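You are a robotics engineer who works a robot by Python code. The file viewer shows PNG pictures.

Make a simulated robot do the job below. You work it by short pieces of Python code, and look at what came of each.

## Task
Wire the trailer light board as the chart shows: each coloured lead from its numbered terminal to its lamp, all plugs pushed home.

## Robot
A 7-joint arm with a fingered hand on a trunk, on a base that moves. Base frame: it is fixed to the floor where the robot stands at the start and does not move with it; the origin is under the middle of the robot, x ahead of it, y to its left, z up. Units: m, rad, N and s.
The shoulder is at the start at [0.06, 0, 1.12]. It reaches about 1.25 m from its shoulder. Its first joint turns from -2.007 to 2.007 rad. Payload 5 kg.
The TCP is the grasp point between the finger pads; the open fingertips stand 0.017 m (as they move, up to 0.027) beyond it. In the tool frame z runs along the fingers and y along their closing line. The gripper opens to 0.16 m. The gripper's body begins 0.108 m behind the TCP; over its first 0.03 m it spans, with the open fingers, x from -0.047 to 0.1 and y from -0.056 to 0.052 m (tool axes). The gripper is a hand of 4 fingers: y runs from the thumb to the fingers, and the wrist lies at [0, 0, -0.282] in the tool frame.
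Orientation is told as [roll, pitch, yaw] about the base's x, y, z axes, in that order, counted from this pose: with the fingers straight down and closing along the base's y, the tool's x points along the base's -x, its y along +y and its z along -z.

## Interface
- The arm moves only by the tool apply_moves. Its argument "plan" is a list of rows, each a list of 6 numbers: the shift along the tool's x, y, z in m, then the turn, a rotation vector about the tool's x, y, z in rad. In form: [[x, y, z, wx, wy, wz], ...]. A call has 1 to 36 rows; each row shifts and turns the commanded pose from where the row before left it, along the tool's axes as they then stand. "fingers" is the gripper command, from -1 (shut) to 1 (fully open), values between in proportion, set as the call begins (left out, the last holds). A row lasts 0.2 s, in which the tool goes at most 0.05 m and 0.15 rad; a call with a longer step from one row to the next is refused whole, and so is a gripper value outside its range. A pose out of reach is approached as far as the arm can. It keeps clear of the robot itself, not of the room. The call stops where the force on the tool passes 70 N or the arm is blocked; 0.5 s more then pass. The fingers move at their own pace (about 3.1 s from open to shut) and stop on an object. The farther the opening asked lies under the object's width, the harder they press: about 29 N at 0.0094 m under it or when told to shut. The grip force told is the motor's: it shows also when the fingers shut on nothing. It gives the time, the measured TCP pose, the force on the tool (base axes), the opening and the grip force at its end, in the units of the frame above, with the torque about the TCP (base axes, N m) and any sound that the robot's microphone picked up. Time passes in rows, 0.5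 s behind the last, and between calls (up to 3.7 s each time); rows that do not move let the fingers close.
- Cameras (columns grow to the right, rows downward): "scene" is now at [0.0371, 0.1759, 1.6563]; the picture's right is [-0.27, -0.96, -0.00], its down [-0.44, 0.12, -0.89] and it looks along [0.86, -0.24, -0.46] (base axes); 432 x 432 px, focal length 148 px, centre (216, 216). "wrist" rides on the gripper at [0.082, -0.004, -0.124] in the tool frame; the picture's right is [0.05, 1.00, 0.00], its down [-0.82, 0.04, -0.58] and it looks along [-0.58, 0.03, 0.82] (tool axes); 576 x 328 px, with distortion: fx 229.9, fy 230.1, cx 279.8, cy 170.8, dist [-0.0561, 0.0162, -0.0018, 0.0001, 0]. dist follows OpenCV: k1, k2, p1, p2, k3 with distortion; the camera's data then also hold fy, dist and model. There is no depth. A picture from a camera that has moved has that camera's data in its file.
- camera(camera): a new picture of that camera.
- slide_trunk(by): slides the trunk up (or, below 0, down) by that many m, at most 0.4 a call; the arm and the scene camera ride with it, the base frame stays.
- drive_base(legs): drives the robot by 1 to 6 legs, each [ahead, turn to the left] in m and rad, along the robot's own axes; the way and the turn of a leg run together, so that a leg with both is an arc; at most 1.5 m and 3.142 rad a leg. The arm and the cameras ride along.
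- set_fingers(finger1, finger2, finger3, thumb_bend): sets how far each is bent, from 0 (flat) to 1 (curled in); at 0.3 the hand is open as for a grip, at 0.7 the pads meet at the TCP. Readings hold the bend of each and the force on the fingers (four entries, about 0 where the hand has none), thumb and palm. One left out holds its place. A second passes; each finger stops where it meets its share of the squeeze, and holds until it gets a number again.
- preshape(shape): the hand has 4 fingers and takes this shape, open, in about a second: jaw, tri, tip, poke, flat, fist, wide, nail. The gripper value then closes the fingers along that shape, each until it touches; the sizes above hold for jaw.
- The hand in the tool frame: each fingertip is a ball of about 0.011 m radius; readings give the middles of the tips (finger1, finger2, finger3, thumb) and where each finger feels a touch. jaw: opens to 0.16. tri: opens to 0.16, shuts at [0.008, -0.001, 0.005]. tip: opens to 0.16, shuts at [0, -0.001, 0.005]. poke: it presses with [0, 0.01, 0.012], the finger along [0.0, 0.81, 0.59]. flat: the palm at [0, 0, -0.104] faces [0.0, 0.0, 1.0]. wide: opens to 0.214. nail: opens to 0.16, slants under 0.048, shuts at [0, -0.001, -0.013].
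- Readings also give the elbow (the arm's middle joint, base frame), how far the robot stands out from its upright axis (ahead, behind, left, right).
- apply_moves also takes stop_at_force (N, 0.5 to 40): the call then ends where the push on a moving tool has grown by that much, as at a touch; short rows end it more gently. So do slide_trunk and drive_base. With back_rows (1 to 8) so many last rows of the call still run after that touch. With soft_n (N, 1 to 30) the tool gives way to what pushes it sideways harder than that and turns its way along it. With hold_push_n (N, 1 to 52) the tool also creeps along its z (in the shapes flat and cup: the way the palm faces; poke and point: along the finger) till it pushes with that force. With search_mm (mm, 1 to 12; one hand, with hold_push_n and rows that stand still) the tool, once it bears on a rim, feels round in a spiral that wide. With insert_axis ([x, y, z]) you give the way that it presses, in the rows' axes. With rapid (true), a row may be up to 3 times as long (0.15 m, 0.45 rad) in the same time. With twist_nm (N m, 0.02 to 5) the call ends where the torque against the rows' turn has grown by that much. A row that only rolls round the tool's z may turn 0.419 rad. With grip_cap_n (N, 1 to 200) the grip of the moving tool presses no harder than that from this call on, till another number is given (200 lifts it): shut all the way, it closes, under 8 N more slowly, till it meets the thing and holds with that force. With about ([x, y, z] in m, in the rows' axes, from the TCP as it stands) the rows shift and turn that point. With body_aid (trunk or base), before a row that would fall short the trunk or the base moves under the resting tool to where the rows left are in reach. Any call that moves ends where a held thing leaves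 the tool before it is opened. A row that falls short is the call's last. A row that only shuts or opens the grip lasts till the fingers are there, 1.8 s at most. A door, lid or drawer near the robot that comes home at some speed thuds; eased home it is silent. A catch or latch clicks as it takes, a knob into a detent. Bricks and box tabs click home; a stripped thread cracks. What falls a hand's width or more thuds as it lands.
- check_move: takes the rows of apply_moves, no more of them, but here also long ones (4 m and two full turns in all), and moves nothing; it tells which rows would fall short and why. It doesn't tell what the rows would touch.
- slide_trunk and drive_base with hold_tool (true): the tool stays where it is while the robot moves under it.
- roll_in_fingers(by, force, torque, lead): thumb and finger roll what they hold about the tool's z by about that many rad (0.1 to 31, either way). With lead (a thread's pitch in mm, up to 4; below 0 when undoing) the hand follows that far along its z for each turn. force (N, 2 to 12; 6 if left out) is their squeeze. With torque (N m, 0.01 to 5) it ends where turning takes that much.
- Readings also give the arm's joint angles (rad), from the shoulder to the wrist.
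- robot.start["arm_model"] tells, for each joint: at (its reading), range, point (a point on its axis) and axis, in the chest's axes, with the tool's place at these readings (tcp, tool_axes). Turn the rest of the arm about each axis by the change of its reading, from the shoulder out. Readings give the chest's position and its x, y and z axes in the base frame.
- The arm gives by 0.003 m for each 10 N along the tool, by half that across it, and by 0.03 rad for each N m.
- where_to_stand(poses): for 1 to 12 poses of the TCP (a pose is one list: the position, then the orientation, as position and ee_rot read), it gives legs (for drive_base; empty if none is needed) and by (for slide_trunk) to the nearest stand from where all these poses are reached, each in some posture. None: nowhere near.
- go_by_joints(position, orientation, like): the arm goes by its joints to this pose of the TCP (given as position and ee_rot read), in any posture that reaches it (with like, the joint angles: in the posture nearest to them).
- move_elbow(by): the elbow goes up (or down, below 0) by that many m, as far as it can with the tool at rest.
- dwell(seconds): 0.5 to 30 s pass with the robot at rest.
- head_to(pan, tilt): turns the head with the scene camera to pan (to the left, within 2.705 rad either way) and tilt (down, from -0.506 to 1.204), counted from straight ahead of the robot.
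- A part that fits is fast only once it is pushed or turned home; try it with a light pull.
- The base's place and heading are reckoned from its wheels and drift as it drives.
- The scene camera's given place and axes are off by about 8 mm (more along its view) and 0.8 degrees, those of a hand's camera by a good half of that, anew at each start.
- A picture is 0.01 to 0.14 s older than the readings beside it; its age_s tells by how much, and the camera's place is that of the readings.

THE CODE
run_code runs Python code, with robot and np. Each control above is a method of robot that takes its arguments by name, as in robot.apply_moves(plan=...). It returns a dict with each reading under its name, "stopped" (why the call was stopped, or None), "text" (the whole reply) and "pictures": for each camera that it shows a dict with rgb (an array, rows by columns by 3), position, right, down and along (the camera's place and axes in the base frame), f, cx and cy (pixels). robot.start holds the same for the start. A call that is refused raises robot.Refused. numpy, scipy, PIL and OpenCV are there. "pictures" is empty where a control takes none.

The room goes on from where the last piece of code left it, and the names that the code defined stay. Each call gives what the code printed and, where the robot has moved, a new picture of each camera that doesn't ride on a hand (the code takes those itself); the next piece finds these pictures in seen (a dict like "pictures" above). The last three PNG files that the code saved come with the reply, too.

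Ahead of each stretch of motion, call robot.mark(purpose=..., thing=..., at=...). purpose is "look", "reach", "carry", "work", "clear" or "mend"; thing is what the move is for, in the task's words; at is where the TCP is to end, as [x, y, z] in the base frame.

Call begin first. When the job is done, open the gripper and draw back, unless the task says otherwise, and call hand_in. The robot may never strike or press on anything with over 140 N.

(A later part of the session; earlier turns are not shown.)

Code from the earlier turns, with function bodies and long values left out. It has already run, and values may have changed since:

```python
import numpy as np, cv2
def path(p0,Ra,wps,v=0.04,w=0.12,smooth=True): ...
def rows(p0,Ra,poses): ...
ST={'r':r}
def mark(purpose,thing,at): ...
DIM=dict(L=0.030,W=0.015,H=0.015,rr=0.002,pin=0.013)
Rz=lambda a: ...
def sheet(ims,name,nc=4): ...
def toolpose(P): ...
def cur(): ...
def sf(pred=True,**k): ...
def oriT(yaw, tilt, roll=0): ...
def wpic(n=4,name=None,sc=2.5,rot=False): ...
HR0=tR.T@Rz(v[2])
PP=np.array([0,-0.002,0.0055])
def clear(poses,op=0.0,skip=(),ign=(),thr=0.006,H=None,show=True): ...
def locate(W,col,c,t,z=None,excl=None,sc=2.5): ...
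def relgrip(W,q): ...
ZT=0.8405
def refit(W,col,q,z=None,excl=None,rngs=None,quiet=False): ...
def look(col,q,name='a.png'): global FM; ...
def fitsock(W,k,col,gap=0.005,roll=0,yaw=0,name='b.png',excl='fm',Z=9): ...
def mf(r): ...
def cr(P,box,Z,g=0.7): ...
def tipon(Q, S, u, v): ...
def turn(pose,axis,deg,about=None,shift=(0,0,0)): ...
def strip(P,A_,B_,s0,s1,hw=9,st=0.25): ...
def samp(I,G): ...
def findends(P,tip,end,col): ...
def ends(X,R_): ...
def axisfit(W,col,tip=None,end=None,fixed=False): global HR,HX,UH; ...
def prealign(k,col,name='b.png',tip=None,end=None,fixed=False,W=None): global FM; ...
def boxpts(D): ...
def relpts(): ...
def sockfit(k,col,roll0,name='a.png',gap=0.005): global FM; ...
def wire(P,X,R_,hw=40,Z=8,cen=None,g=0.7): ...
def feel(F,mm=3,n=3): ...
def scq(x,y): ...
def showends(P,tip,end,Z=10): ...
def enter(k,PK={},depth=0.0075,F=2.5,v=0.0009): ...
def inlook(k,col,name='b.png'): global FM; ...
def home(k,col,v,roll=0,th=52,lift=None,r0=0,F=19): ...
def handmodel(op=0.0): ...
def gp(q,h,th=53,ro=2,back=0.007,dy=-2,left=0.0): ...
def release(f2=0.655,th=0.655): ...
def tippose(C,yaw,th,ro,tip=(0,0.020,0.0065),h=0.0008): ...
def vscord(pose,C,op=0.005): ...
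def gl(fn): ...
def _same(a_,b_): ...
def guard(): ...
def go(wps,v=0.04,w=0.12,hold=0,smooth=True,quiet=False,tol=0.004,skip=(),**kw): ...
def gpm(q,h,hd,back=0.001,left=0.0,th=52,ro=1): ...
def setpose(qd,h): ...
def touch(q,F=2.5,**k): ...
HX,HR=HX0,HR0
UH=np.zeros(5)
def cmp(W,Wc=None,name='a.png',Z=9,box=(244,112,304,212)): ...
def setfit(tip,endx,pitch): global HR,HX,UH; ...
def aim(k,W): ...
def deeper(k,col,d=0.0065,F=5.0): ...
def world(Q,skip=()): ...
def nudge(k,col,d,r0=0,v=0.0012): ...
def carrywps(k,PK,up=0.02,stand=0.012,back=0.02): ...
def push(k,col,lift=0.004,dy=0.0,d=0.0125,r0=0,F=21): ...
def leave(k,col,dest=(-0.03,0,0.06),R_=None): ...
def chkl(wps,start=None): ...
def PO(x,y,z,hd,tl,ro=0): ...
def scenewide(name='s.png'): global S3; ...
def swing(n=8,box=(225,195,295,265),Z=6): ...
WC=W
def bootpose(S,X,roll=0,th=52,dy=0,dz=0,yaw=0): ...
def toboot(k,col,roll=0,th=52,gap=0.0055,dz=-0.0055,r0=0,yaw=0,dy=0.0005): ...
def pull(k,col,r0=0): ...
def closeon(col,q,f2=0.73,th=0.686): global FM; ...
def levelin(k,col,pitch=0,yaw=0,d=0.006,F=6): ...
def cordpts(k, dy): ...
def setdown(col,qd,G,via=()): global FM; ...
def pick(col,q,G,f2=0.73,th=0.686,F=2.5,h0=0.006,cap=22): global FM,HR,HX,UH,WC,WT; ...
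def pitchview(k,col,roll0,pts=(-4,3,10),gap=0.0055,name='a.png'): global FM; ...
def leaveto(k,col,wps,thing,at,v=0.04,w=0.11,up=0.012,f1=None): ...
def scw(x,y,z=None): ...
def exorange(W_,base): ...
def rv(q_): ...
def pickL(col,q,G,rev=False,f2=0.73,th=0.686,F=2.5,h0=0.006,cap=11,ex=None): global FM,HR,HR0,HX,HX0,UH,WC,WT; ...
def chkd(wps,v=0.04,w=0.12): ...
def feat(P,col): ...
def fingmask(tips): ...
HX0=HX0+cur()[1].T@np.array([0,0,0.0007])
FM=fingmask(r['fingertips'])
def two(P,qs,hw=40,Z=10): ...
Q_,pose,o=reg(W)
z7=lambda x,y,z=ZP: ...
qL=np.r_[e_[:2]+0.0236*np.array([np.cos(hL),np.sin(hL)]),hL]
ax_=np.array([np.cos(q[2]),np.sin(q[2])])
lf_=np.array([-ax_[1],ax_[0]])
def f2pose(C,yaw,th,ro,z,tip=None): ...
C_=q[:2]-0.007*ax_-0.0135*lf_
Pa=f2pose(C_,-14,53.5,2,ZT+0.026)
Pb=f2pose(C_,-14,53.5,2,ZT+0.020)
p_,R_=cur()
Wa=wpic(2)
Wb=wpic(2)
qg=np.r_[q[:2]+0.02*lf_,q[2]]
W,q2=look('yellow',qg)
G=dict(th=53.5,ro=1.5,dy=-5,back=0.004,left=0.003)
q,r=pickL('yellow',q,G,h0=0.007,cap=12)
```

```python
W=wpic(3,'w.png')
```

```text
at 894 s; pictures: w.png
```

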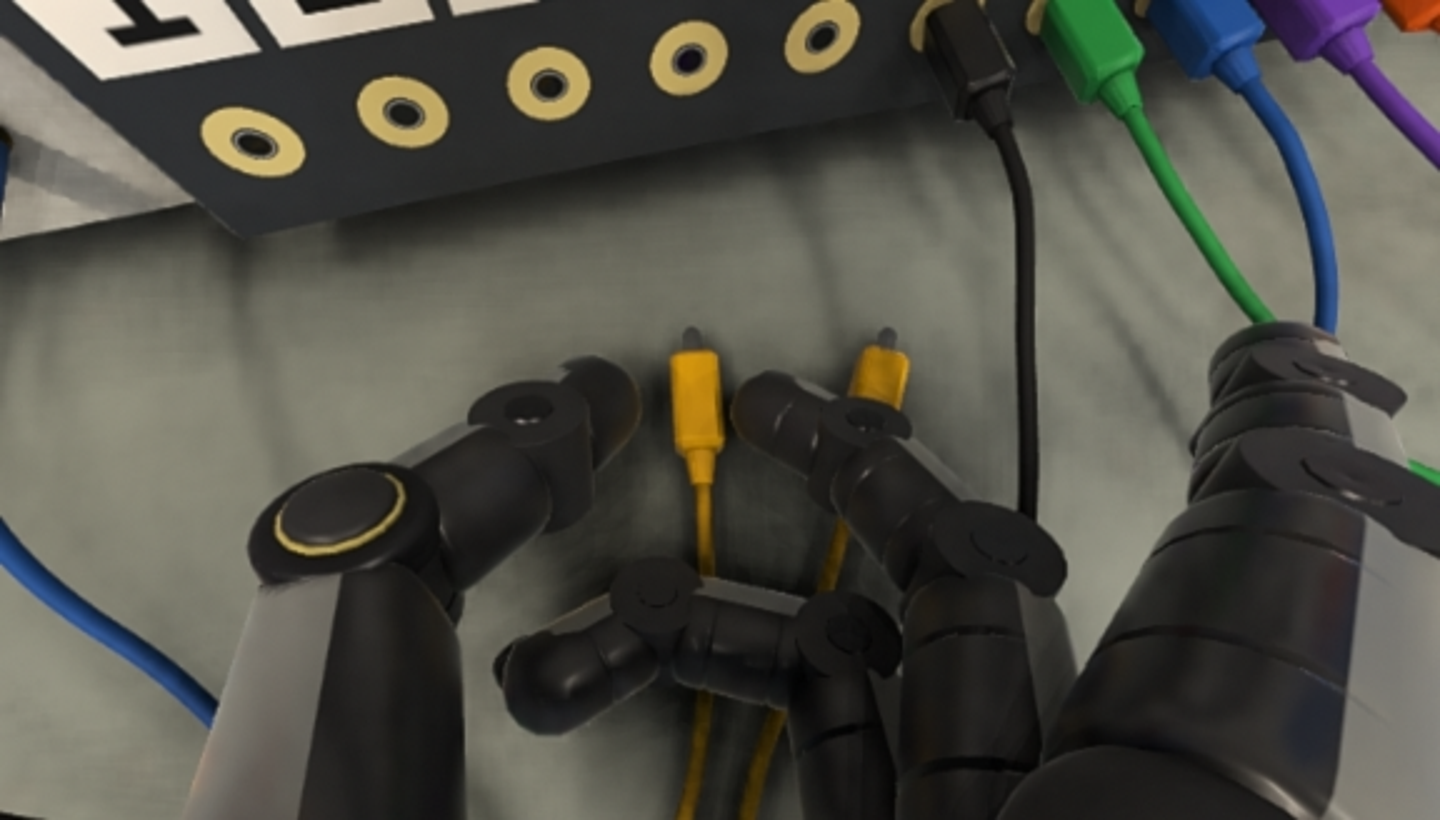

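```python
def closeL(col,q,rev=False,cap=12,f2=0.73,th=0.686,ex=None):
    global FM,WC,HX0,HR0,HX,HR,UH
    for i_ in range(4):
        r=sf(finger2=f2,thumb_bend=th);ff=r['finger forces'];tt=r['fingertips']
        if min(ff[1],ff[4])>cap*0.3 and tt[1][1]-tt[3][1]<0.0345:break
    FM=fingmask(r['fingertips']);WC=wpic(4);tp,tR=toolpose(WC);z=(tp+tR@PP)[2]-0.0006-DIM['H']/2;v,im=refit(WC,col,q,z,excl=ex(WC,FM) if ex else FM);relgrip(WC,rv(v) if rev else v)
    HX0=tR.T@(np.r_[v[:2],z]-tp);HR0=tR.T@Rz(v[2]);HX,HR=HX0,HR0;UH=np.zeros(5)
    sheet([cr(WC,(234,112,314,212),7,0.6),im],'a.png');return v,r
r=go([gp(q,-0.005,**G)],v=0.0011,smooth=False,stop_at_force=2.5,quiet=True);p_,R_=cur();hh=(p_+R_@PP)[2]-ZT;print(bool(r['stopped']),hh,r['finger forces'])
if hh<0.0136:q,r=closeL('yellow',q)
```

```text
True 0.013717497000938939 [0.0, 0.1, 0.1, 0.1, 0.7, 0.0]
at 895 s; pictures: scene
```

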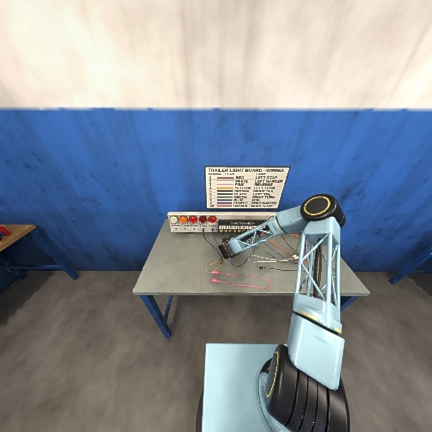

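```python
q,r=closeL('yellow',q)
p_,R_=cur()
wl=[(p_+[-0.001,0.001,0.025],R_),PO(0.80,0.06,0.97,-14,57),PO(0.785,0.03,1.10,-10,66),PO(0.76,0.04,1.25,-6,78),PO(0.74,0.06,1.42,-4,90)]
chkd(wl,0.035,0.1);clear(path(p_,R_,wl),0,thr=0.03)
```

```text
t 896.0 p [0.8091 0.0802 0.857 ] F [ 0.1 -0.2 -0.5] gap 0.1311 grip 3.1 ff [0.0, 3.4, 0.1, 0.1, 3.3, 0.0] q [0.508, 1.065, 0.951, 2.14, 0.724, -1.199, 0.723] stop None ['mean force: [-0.05, 0.03, 0.13]', 'touch: [-, [-0.0013, 0.0067, 0.0047], -, [0.0006, -0.0052, 0.0062]]', 'stops so far: 1, the hardest at 83 N']
   [[0.0295, 0.1245, -0.0146], [0.0003, 0.015, 0.0059], [-0.0295, -0.0262, -0.0535], [0.0002, -0.0169, 0.0044]] [0.02, 0.68, 1.0, 0.68]
t 896.9 p [0.809  0.0802 0.8572] F [-0.8 -0.2 -0.3] gap 0.1321 grip 4.3 ff [0.0, 3.8, 0.0, 0.0, 3.6, 0.0] q [0.508, 1.065, 0.951, 2.14, 0.724, -1.199, 0.723] stop None ['mean force: [-0.15, -0.17, 0.21]', 'touch: [-, [-0.001, 0.006, 0.005], -, [-0.0011, -0.0073, 0.0065]]', 'stops so far: 1, the hardest at 83 N']
   [[0.0295, 0.1245, -0.0146], [-0.0005, 0.0151, 0.0047], [-0.0295, -0.0262, -0.0535], [-0.0001, -0.0184, 0.005]] [0.02, 0.68, 1.0, 0.68]
yellow [0.8204 0.0796] -10.0 rms 0.09 dil 0.23
pinch: ahead, left, above table mm [-5.7  1.3 13.9] hand yaw -6.4
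19 rows every row is in reach
clearance mm {'f2/table': (14.2, 0), 'f3/table': (17.9, 0), 'th/table': (13.3, 0)}
at 897 s; pictures: scene, a.png
```

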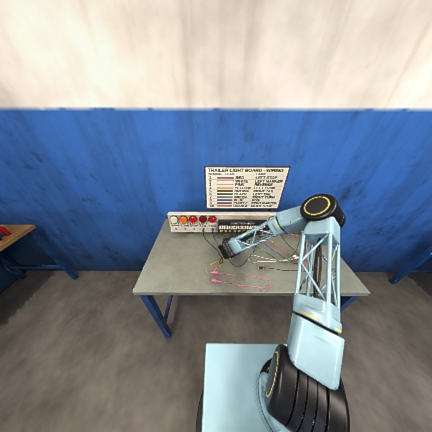

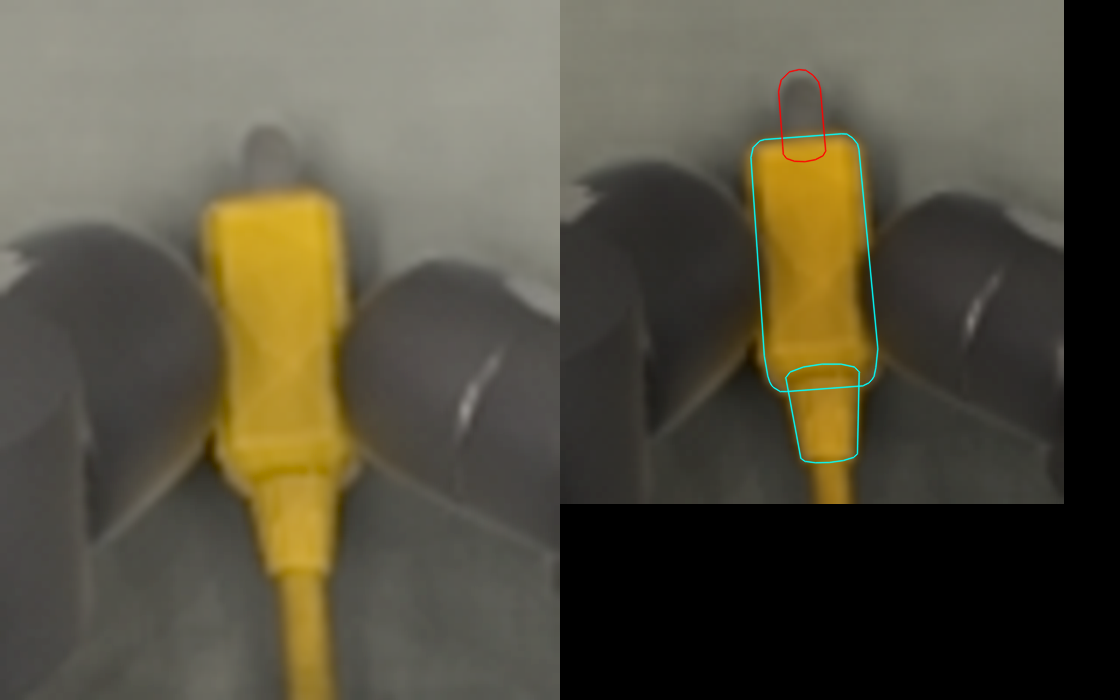

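```python
mark('carry','yellow lead',[0.83,0.44,1.52])
r=go(wl,v=0.035,w=0.1);W=wpic(1,'w.png');scenewide()
```

```text
t 901.2 p [0.7411 0.0587 1.4209] F [-0.   0.2 -0.7] gap 0.1321 grip 3.2 ff [0.0, 3.6, 0.0, 0.0, 3.5, 0.0] q [1.576, 0.426, 2.056, 2.251, 0.747, -0.862, 0.59] stop None ['touch: [-, [-0.0011, 0.0062, 0.0056], -, [-0.0013, -0.0071, 0.0064]]', "joints allow a turn about the tool's z of: [3.84, -3.84]", 'stops so far: 1, the hardest at 83 N']
  est [0.7411 0.0596 1.4202] err [ 0.0011 -0.0013  0.0009] 0.0018
at 902 s; pictures: scene, w.png, s.png
```

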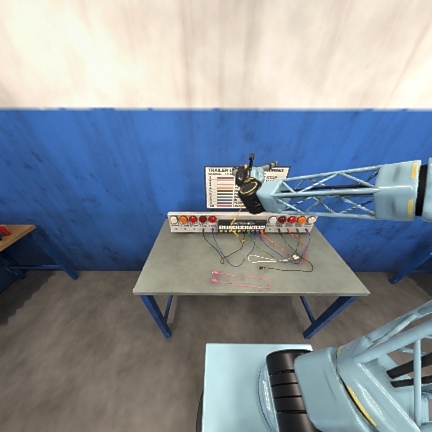

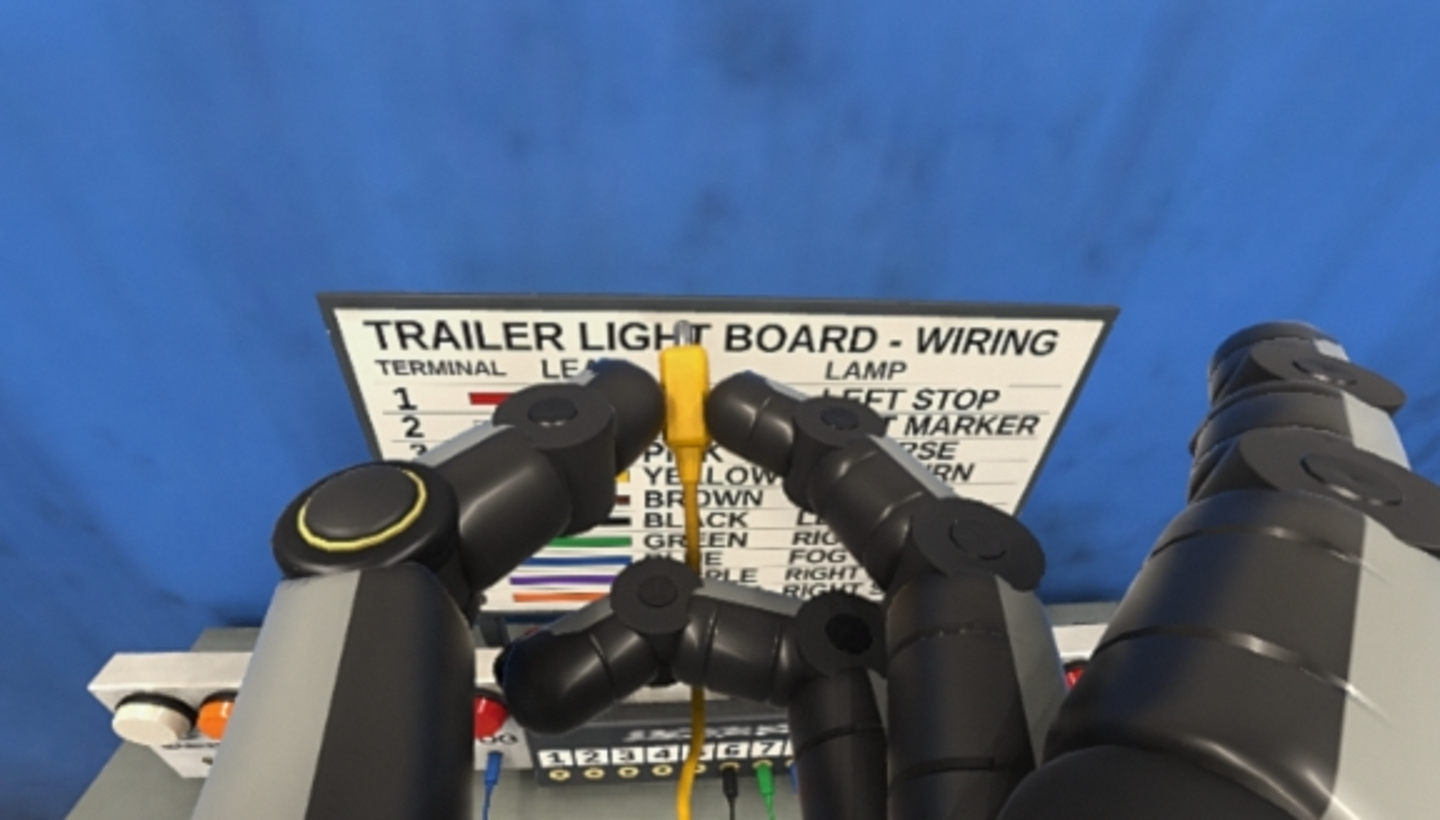

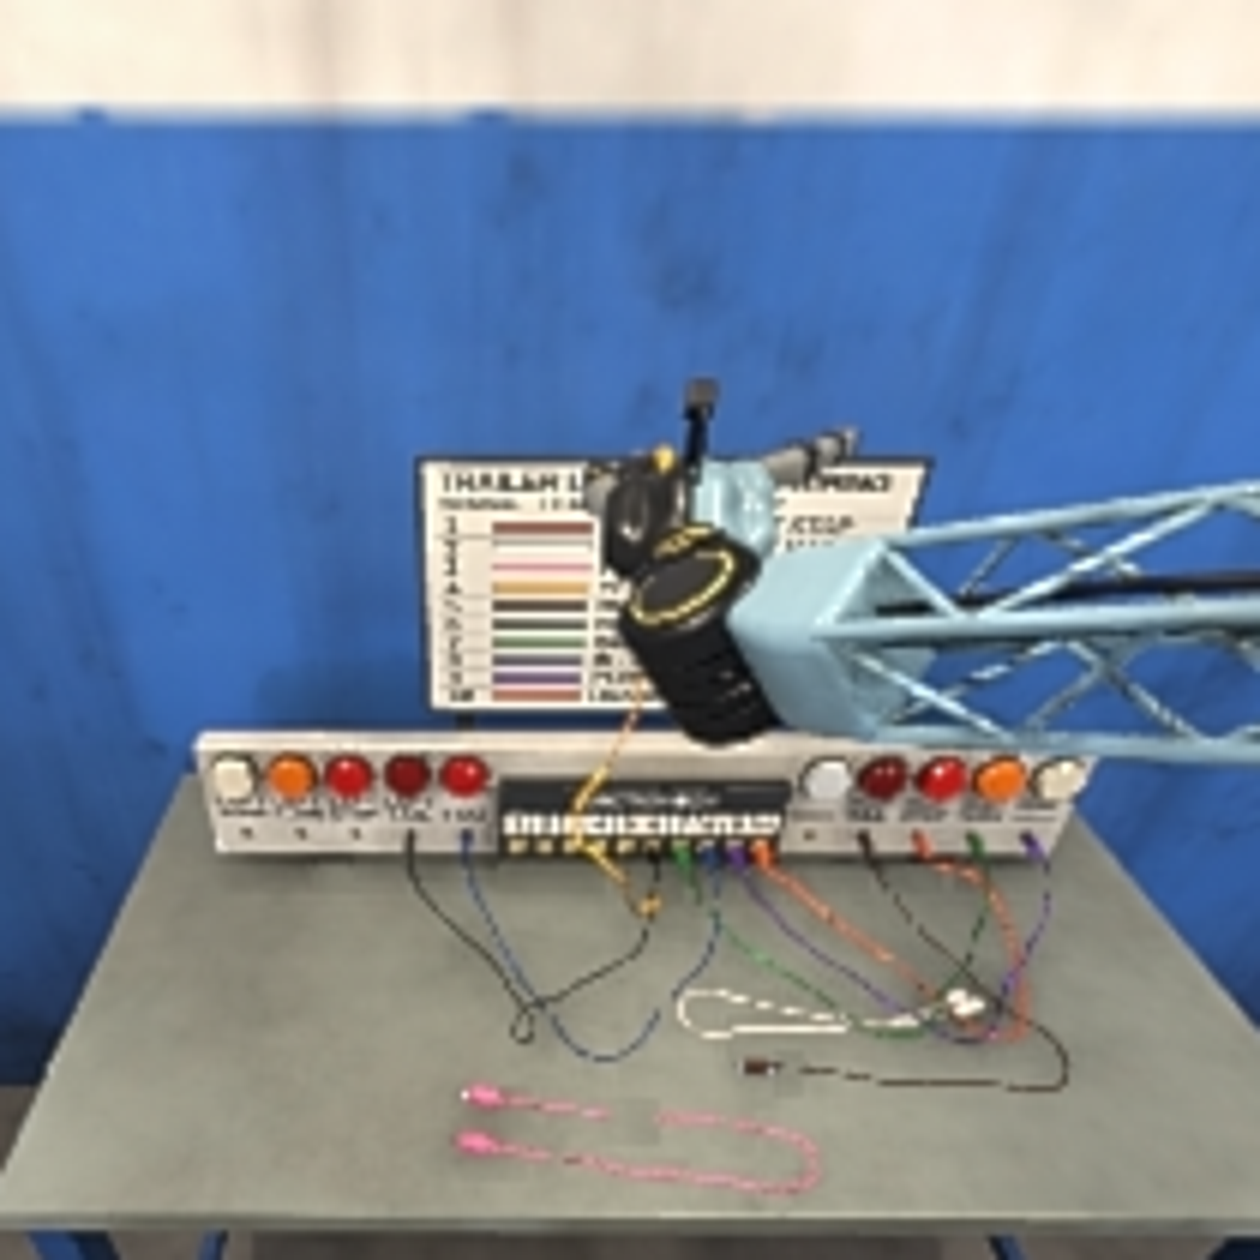

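```python
wl=[PO(0.735,0.12,1.53,0,96),PO(0.745,0.24,1.61,4,100),PO(0.80,0.39,1.60,8,100),PO(0.835,0.45,1.555,8,100)]
chkd(wl,0.025,0.08);r=go(wl,v=0.025,w=0.08);W=wpic(1,'w.png');scenewide()
```

```text
23 rows every row is in reach
t 906.9 p [0.8323 0.45   1.5548] F [ 0.1 -0.4 -1.4] gap 0.1321 grip 3.5 ff [0.0, 3.4, 0.0, 0.0, 3.4, 0.0] q [1.96, -0.311, 2.538, 1.574, 0.949, -0.593, 0.815] stop None ['touch: [-, [-0.0006, 0.0062, 0.0047], -, [-0.0014, -0.0068, 0.0071]]', "joints allow a turn about the tool's z of: [0.0, 0.0]", 'stops so far: 1, the hardest at 83 N']
  est [0.8331 0.4499 1.5545] err [-0.0027 -0.     -0.0002] 0.0068
at 908 s; pictures: scene, w.png, s.png
```

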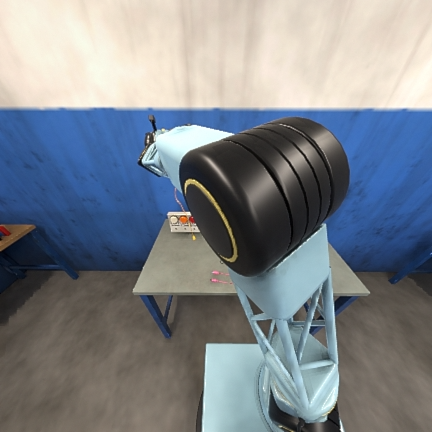

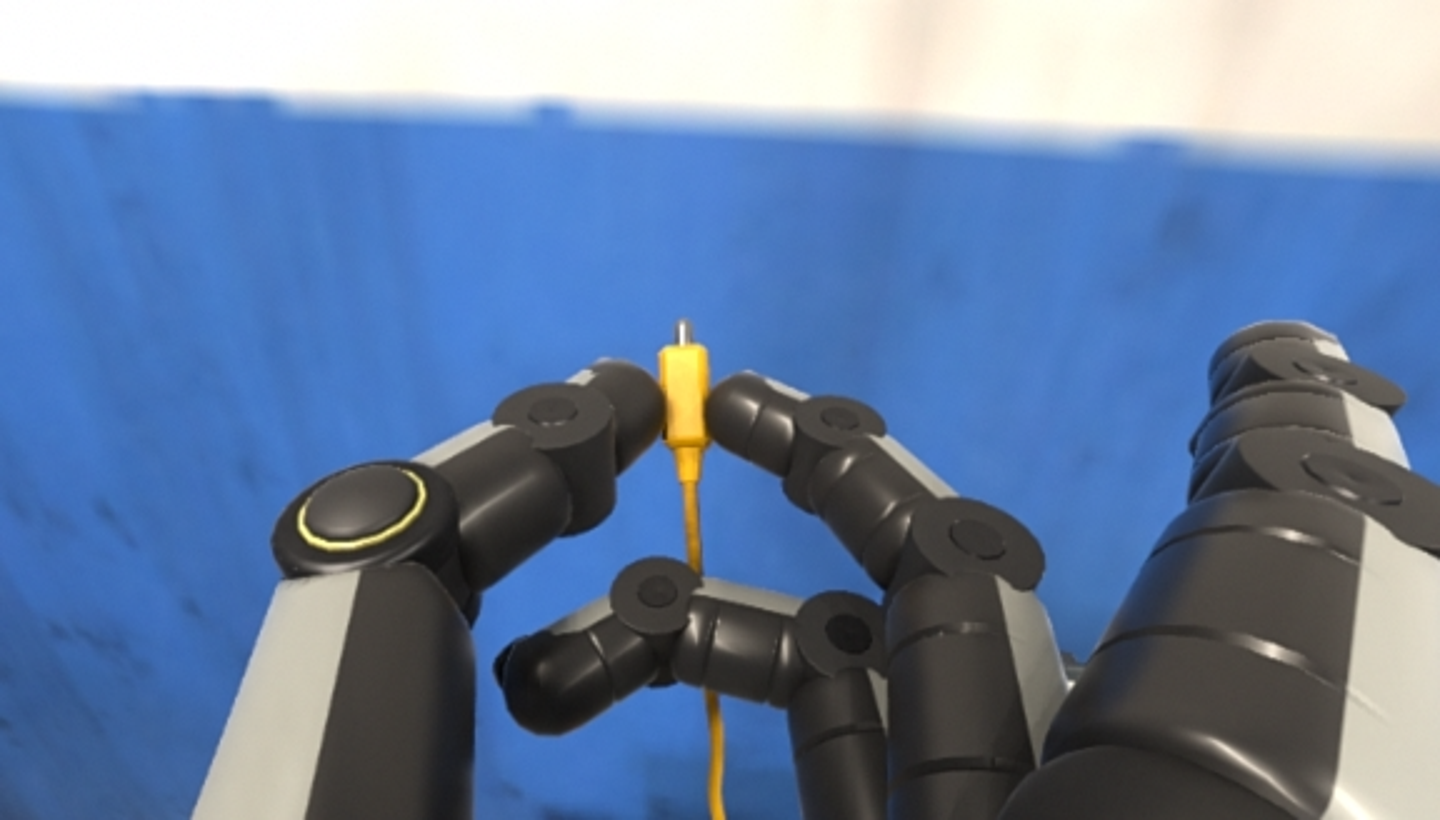

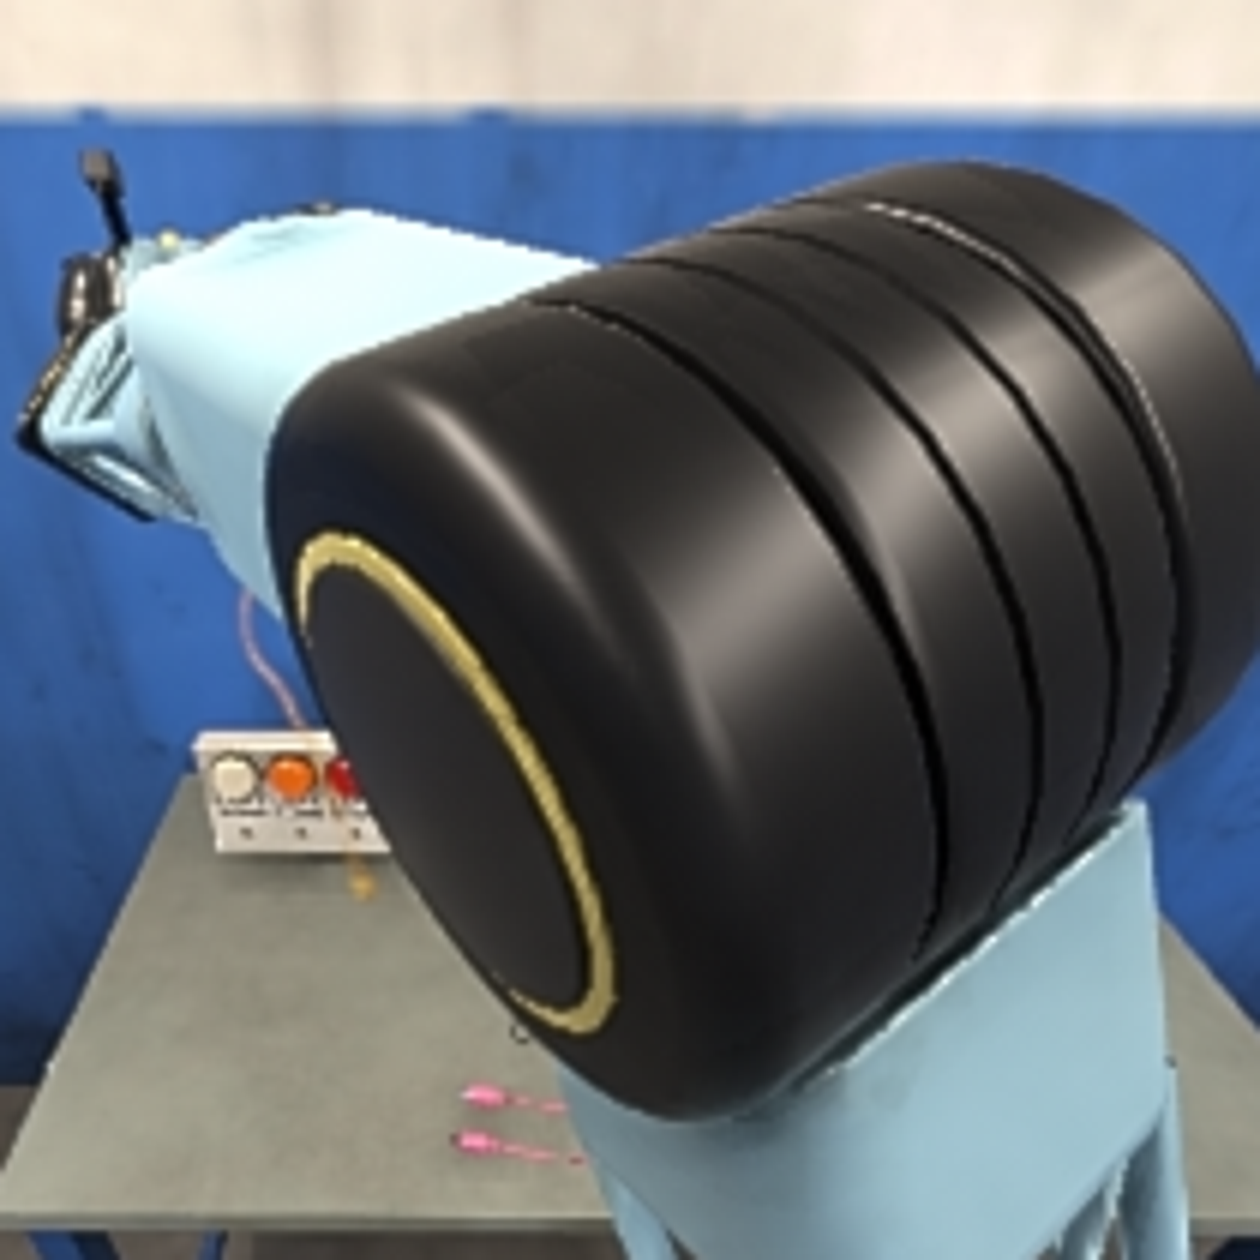

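```python
swing(4,box=(165,215,215,255),Z=7);scenewide()
qd=np.array([0.775,0.105,np.radians(-12)])
wa=[PO(0.83,0.45,1.50,8,98)]
wb=[PO(0.74,0.45,1.38,4,86),PO(0.665,0.40,1.25,-6,74),PO(0.645,0.28,1.11,-20,64),PO(0.69,0.16,0.98,-24,56),PO(0.745,0.115,0.90,-20,53.5),setpose(qd,0.012)]
chkd(wa+wb,0.03,0.1);print(ST['r']['joints'] if 'joints' in ST['r'] else list(ST['r'].keys()))
```

```text
[None, None, None, None]
32 rows would fall short: row 2, 21, 22, 23, 24, 25, 26, 27, 28, 29, 30, 31, 32 (row 2: joint 1, 2, 3 at its end (1 is at the shoulder); short by 0.022 m and 0.017 rad; another posture of the arm reaches the last pose; with body_aid the robot looks for a place from which the rows are in reach)
['stopped', 'text', 't', 'position', 'ee_rot', 'force', 'moment', 'finger_gap', 'grasp_force', 'shape', 'bend', 'finger forces', 'fingertips', 'touch', 'joint angles', 'elbow', "joints allow a turn about the tool's z of", 'trunk travel left (down, up)', 'robot x, y, heading', 'stands out', 'chest position', 'chest axes', 'head pan, tilt', 'stops so far', 'pictures']
at 914 s; pictures: scene, a.png, s.png
```

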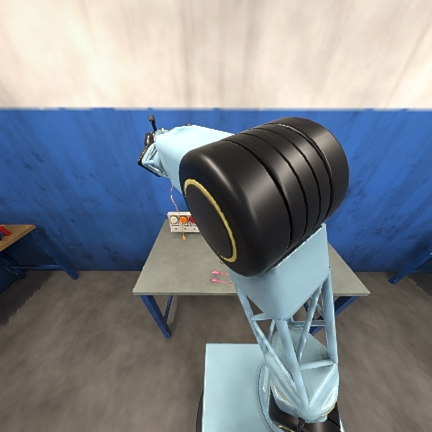

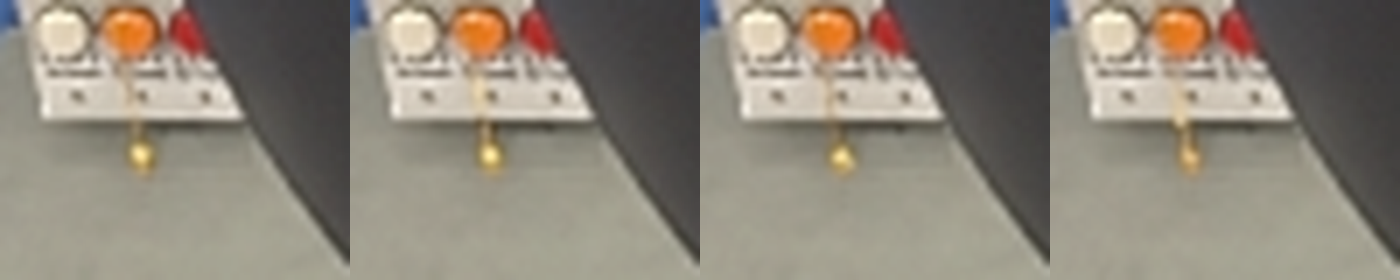

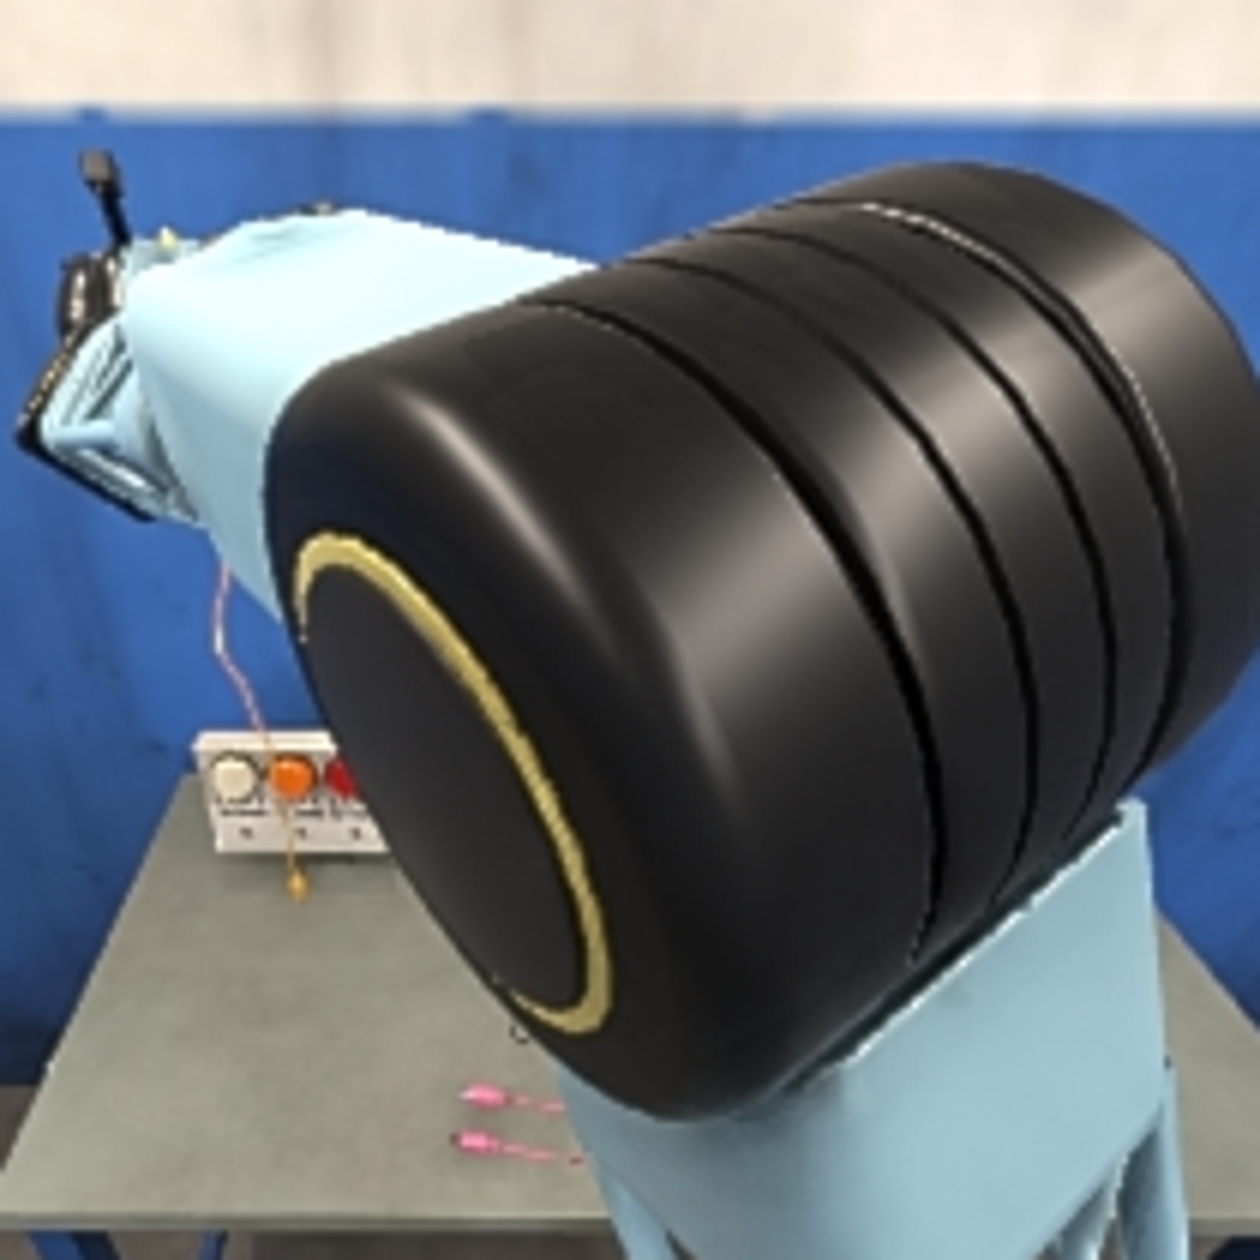

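```python
def feas(wps,v=0.035,w=0.11,start=None):
    p0,Ra=cur();pl=rows(p0,Ra,path(p0,Ra,wps,v,w));t_=robot.check_move(plan=pl[:36])['text'].split('\nfingertips')[0];return t_.startswith('every row'),len(pl),t_[:260]
e_=[PO(0.73,0.125,0.92,-12,53.5),setpose(qd,0.012)]
cands=[[PO(0.825,0.45,1.50,9,88),PO(0.76,0.44,1.41,18,74),PO(0.68,0.38,1.31,30,60),PO(0.645,0.29,1.19,26,56),PO(0.67,0.19,1.04,8,54)]+e_,
 [PO(0.825,0.45,1.50,12,88),PO(0.75,0.44,1.41,28,72),PO(0.665,0.37,1.33,44,58),PO(0.64,0.27,1.20,38,54),PO(0.67,0.17,1.04,14,54)]+e_,
 [PO(0.82,0.445,1.50,14,86),PO(0.73,0.42,1.42,34,68),PO(0.65,0.33,1.35,50,56),PO(0.635,0.22,1.22,44,54),PO(0.68,0.14,1.04,16,54)]+e_]
for ws in cands:
    ok,n_,t_=feas(ws,0.032,0.11);print(ok,n_,t_)
    if ok:
        mark('carry','yellow lead',ws[-1][0]);r=go(ws,v=0.032,w=0.11);break
W=wpic(1,'w.png');scenewide()
```

```text
True 30 every row is in reach
t 921.0 p [0.7638 0.1067 0.8688] F [-0.5 -1.   0.2] gap 0.132 grip 3.5 ff [0.0, 3.5, 0.0, 0.0, 3.2, 0.0] q [0.354, 0.932, 0.843, 2.218, 0.824, -1.203, 0.897] stop None ['touch: [-, [-0.0018, 0.0063, 0.0051], -, [-0.0012, -0.0075, 0.0069]]', "joints allow a turn about the tool's z of: [2.793, -6.283]", 'stops so far: 1, the hardest at 83 N']
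  est [0.7642 0.1069 0.8686] err [-0.001  -0.0002 -0.0001] 0.0075
at 921 s; pictures: scene, w.png, s.png
```

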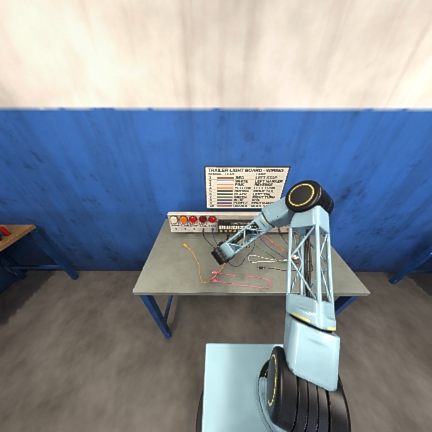

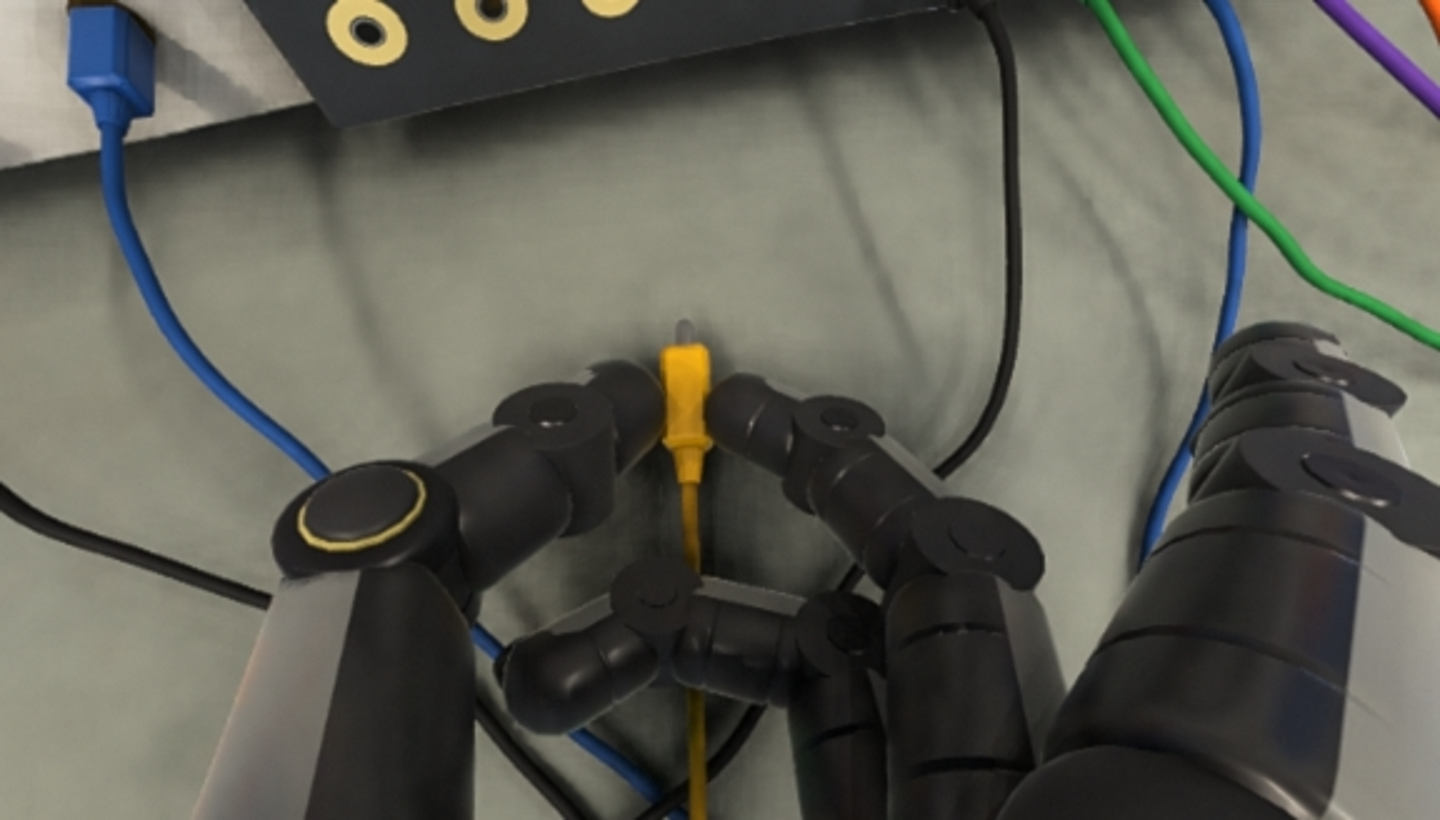

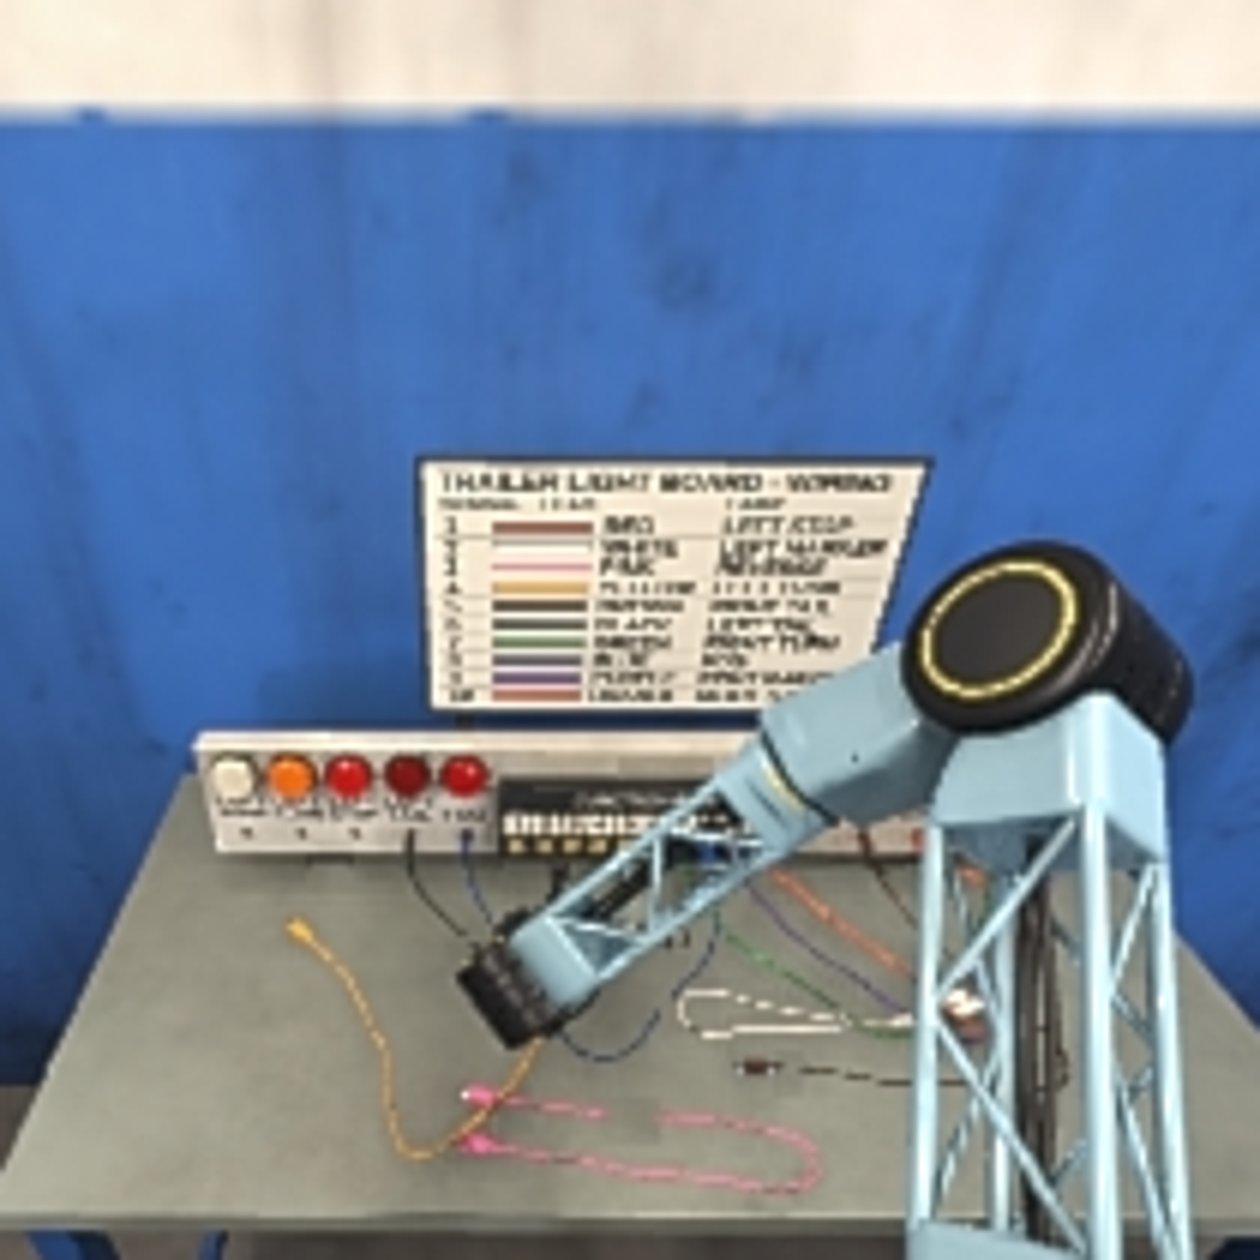

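```python
qd=np.array([0.792,0.105,np.radians(-10)])
go([setpose(qd,0.003)],v=0.008,quiet=True)
r=go([setpose(qd,-0.004)],v=0.001,smooth=False,stop_at_force=2,quiet=True,grip_cap_n=22);print('down',bool(r['stopped']),round((cur()[0]+cur()[1]@PP)[2]-ZT,4))
r=release(0.652,0.652);FM=fingmask(r['fingertips']);W=wpic(3);qYH,im=refit(W,'yellow',qd,excl=FM);relgrip(W,qYH)
a_,b_=scw(288,921),scw(310,939);qT=np.r_[scw(299,930),np.arctan2(*(a_-b_)[1::-1])];print(qT,np.degrees(qT[2]))
G=dict(th=54,ro=2,dy=-12,back=0.007);clear([gp(qT,0,**G)],0.005,thr=0.04);sheet([im],'a.png')
```

```text
down True 0.0133
yellow [0.7915 0.1028] -10.0 rms 0.13 dil 0.61
pinch: ahead, left, above table mm [-6.5  3.2 13.2] hand yaw -6.5
[0.7879 0.4248 0.8195] 46.95434578366849
clearance mm {'f1/table': (34.4, 0), 'f1/board': (39.9, 0), 'f1/plugs': (1.7, 0), 'f2/table': (0.6, 0), 'f3/table': (4.0, 0), 'th/table': (0.2, 0)}
at 925 s; pictures: scene, a.png
```

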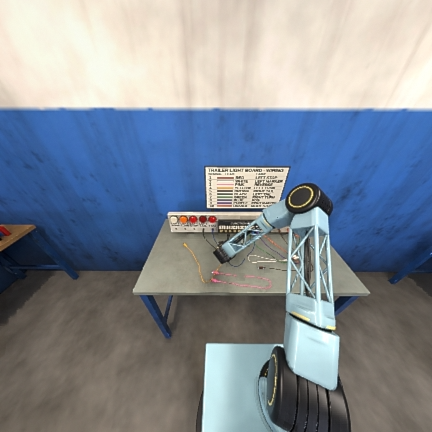

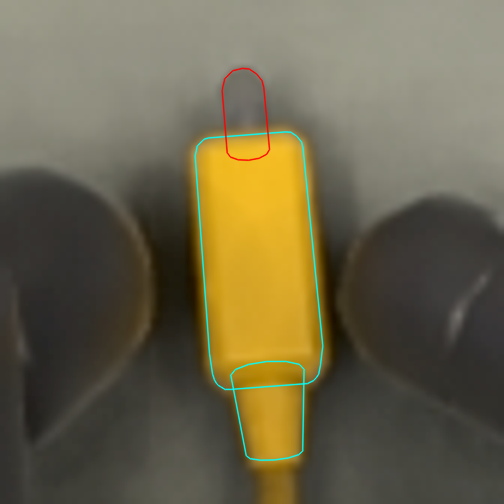

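```python
p_,R_=cur();mark('clear','yellow lead head plug',p_+[0,0,0.04]);go([(p_+[-0.003,0.002,0.035],R_)],v=0.02,quiet=True,smooth=False)
mark('reach','yellow lead plug for LEFT TURN',gp(qT,0,**G)[0])
wl=[PO(0.765,0.20,0.965,-5,54,1),PO(0.755,0.36,0.965,20,54,1),gp(qT,0.06,left=0.006,**G)];chkd(wl,0.04,0.11);clear(path(*cur(),wl),0.005,thr=0.03)
r=go(wl,v=0.04,w=0.11);W=wpic(4,'w.png')
```

```text
12 rows every row is in reach
clearance mm {'f1/lamp': (22.0, 11)}
t 929.0 p [0.7763 0.4185 0.9148] F [-0.5 -0.5 -0.1] gap 0.1378 grip 0.1 ff [0.0, 0.0, 0.0, 0.1, 0.0, 0.0] q [0.223, 0.976, 0.96, 2.011, 0.527, -0.618, 0.452] stop None ["joints allow a turn about the tool's z of: [2.967, -6.283]", 'stops so far: 1, the hardest at 83 N']
  est [0.7766 0.419  0.9154] err [-0.     -0.001  -0.0024] 0.0048
at 929 s; pictures: scene, w.png
```

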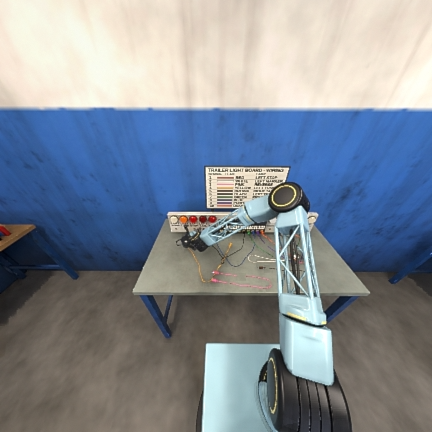

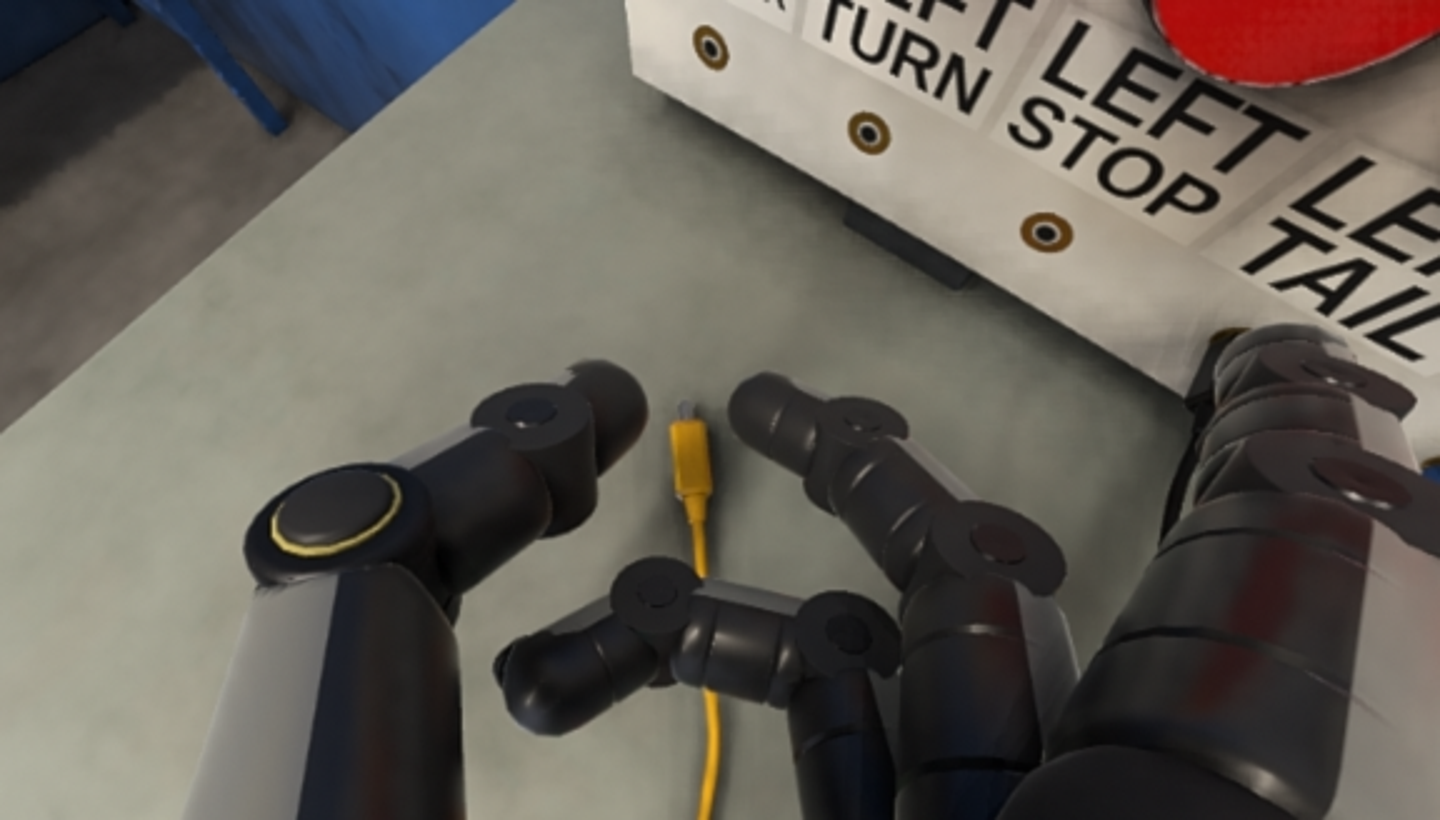

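```python
FM=fingmask(ST['r']['fingertips']);q,im=locate(W,'yellow',(690,458),(685,401),excl=FM);relgrip(W,q);sheet([im],'a.png')
for dy_ in(-6,-9):
    G=dict(th=54,ro=2,dy=dy_,back=0.007);clear([gp(q,0,**G)],0.005,thr=0.03);print(vscord(gp(q,0,**G),cordpts('LTa',-0.03)))
```

```text
yellow [0.7849 0.4249] 42.9 rms 0.1 dil 0.3
pinch: ahead, left, above table mm [-5.2  2.3 70.6] hand yaw -7.8
clearance mm {'f1/plugs': (4.5, 0), 'f2/table': (0.6, 0), 'f3/table': (4.0, 0), 'th/table': (0.2, 0)}
{'f1': 6.5, 'f2': 60.3, 'f3': 72.5}
clearance mm {'f1/plugs': (2.0, 0), 'f2/table': (0.6, 0), 'f3/table': (4.0, 0), 'th/table': (0.2, 0)}
{'f1': 3.3, 'f2': 62.3, 'f3': 76.6}
at 929 s; pictures: a.png
```

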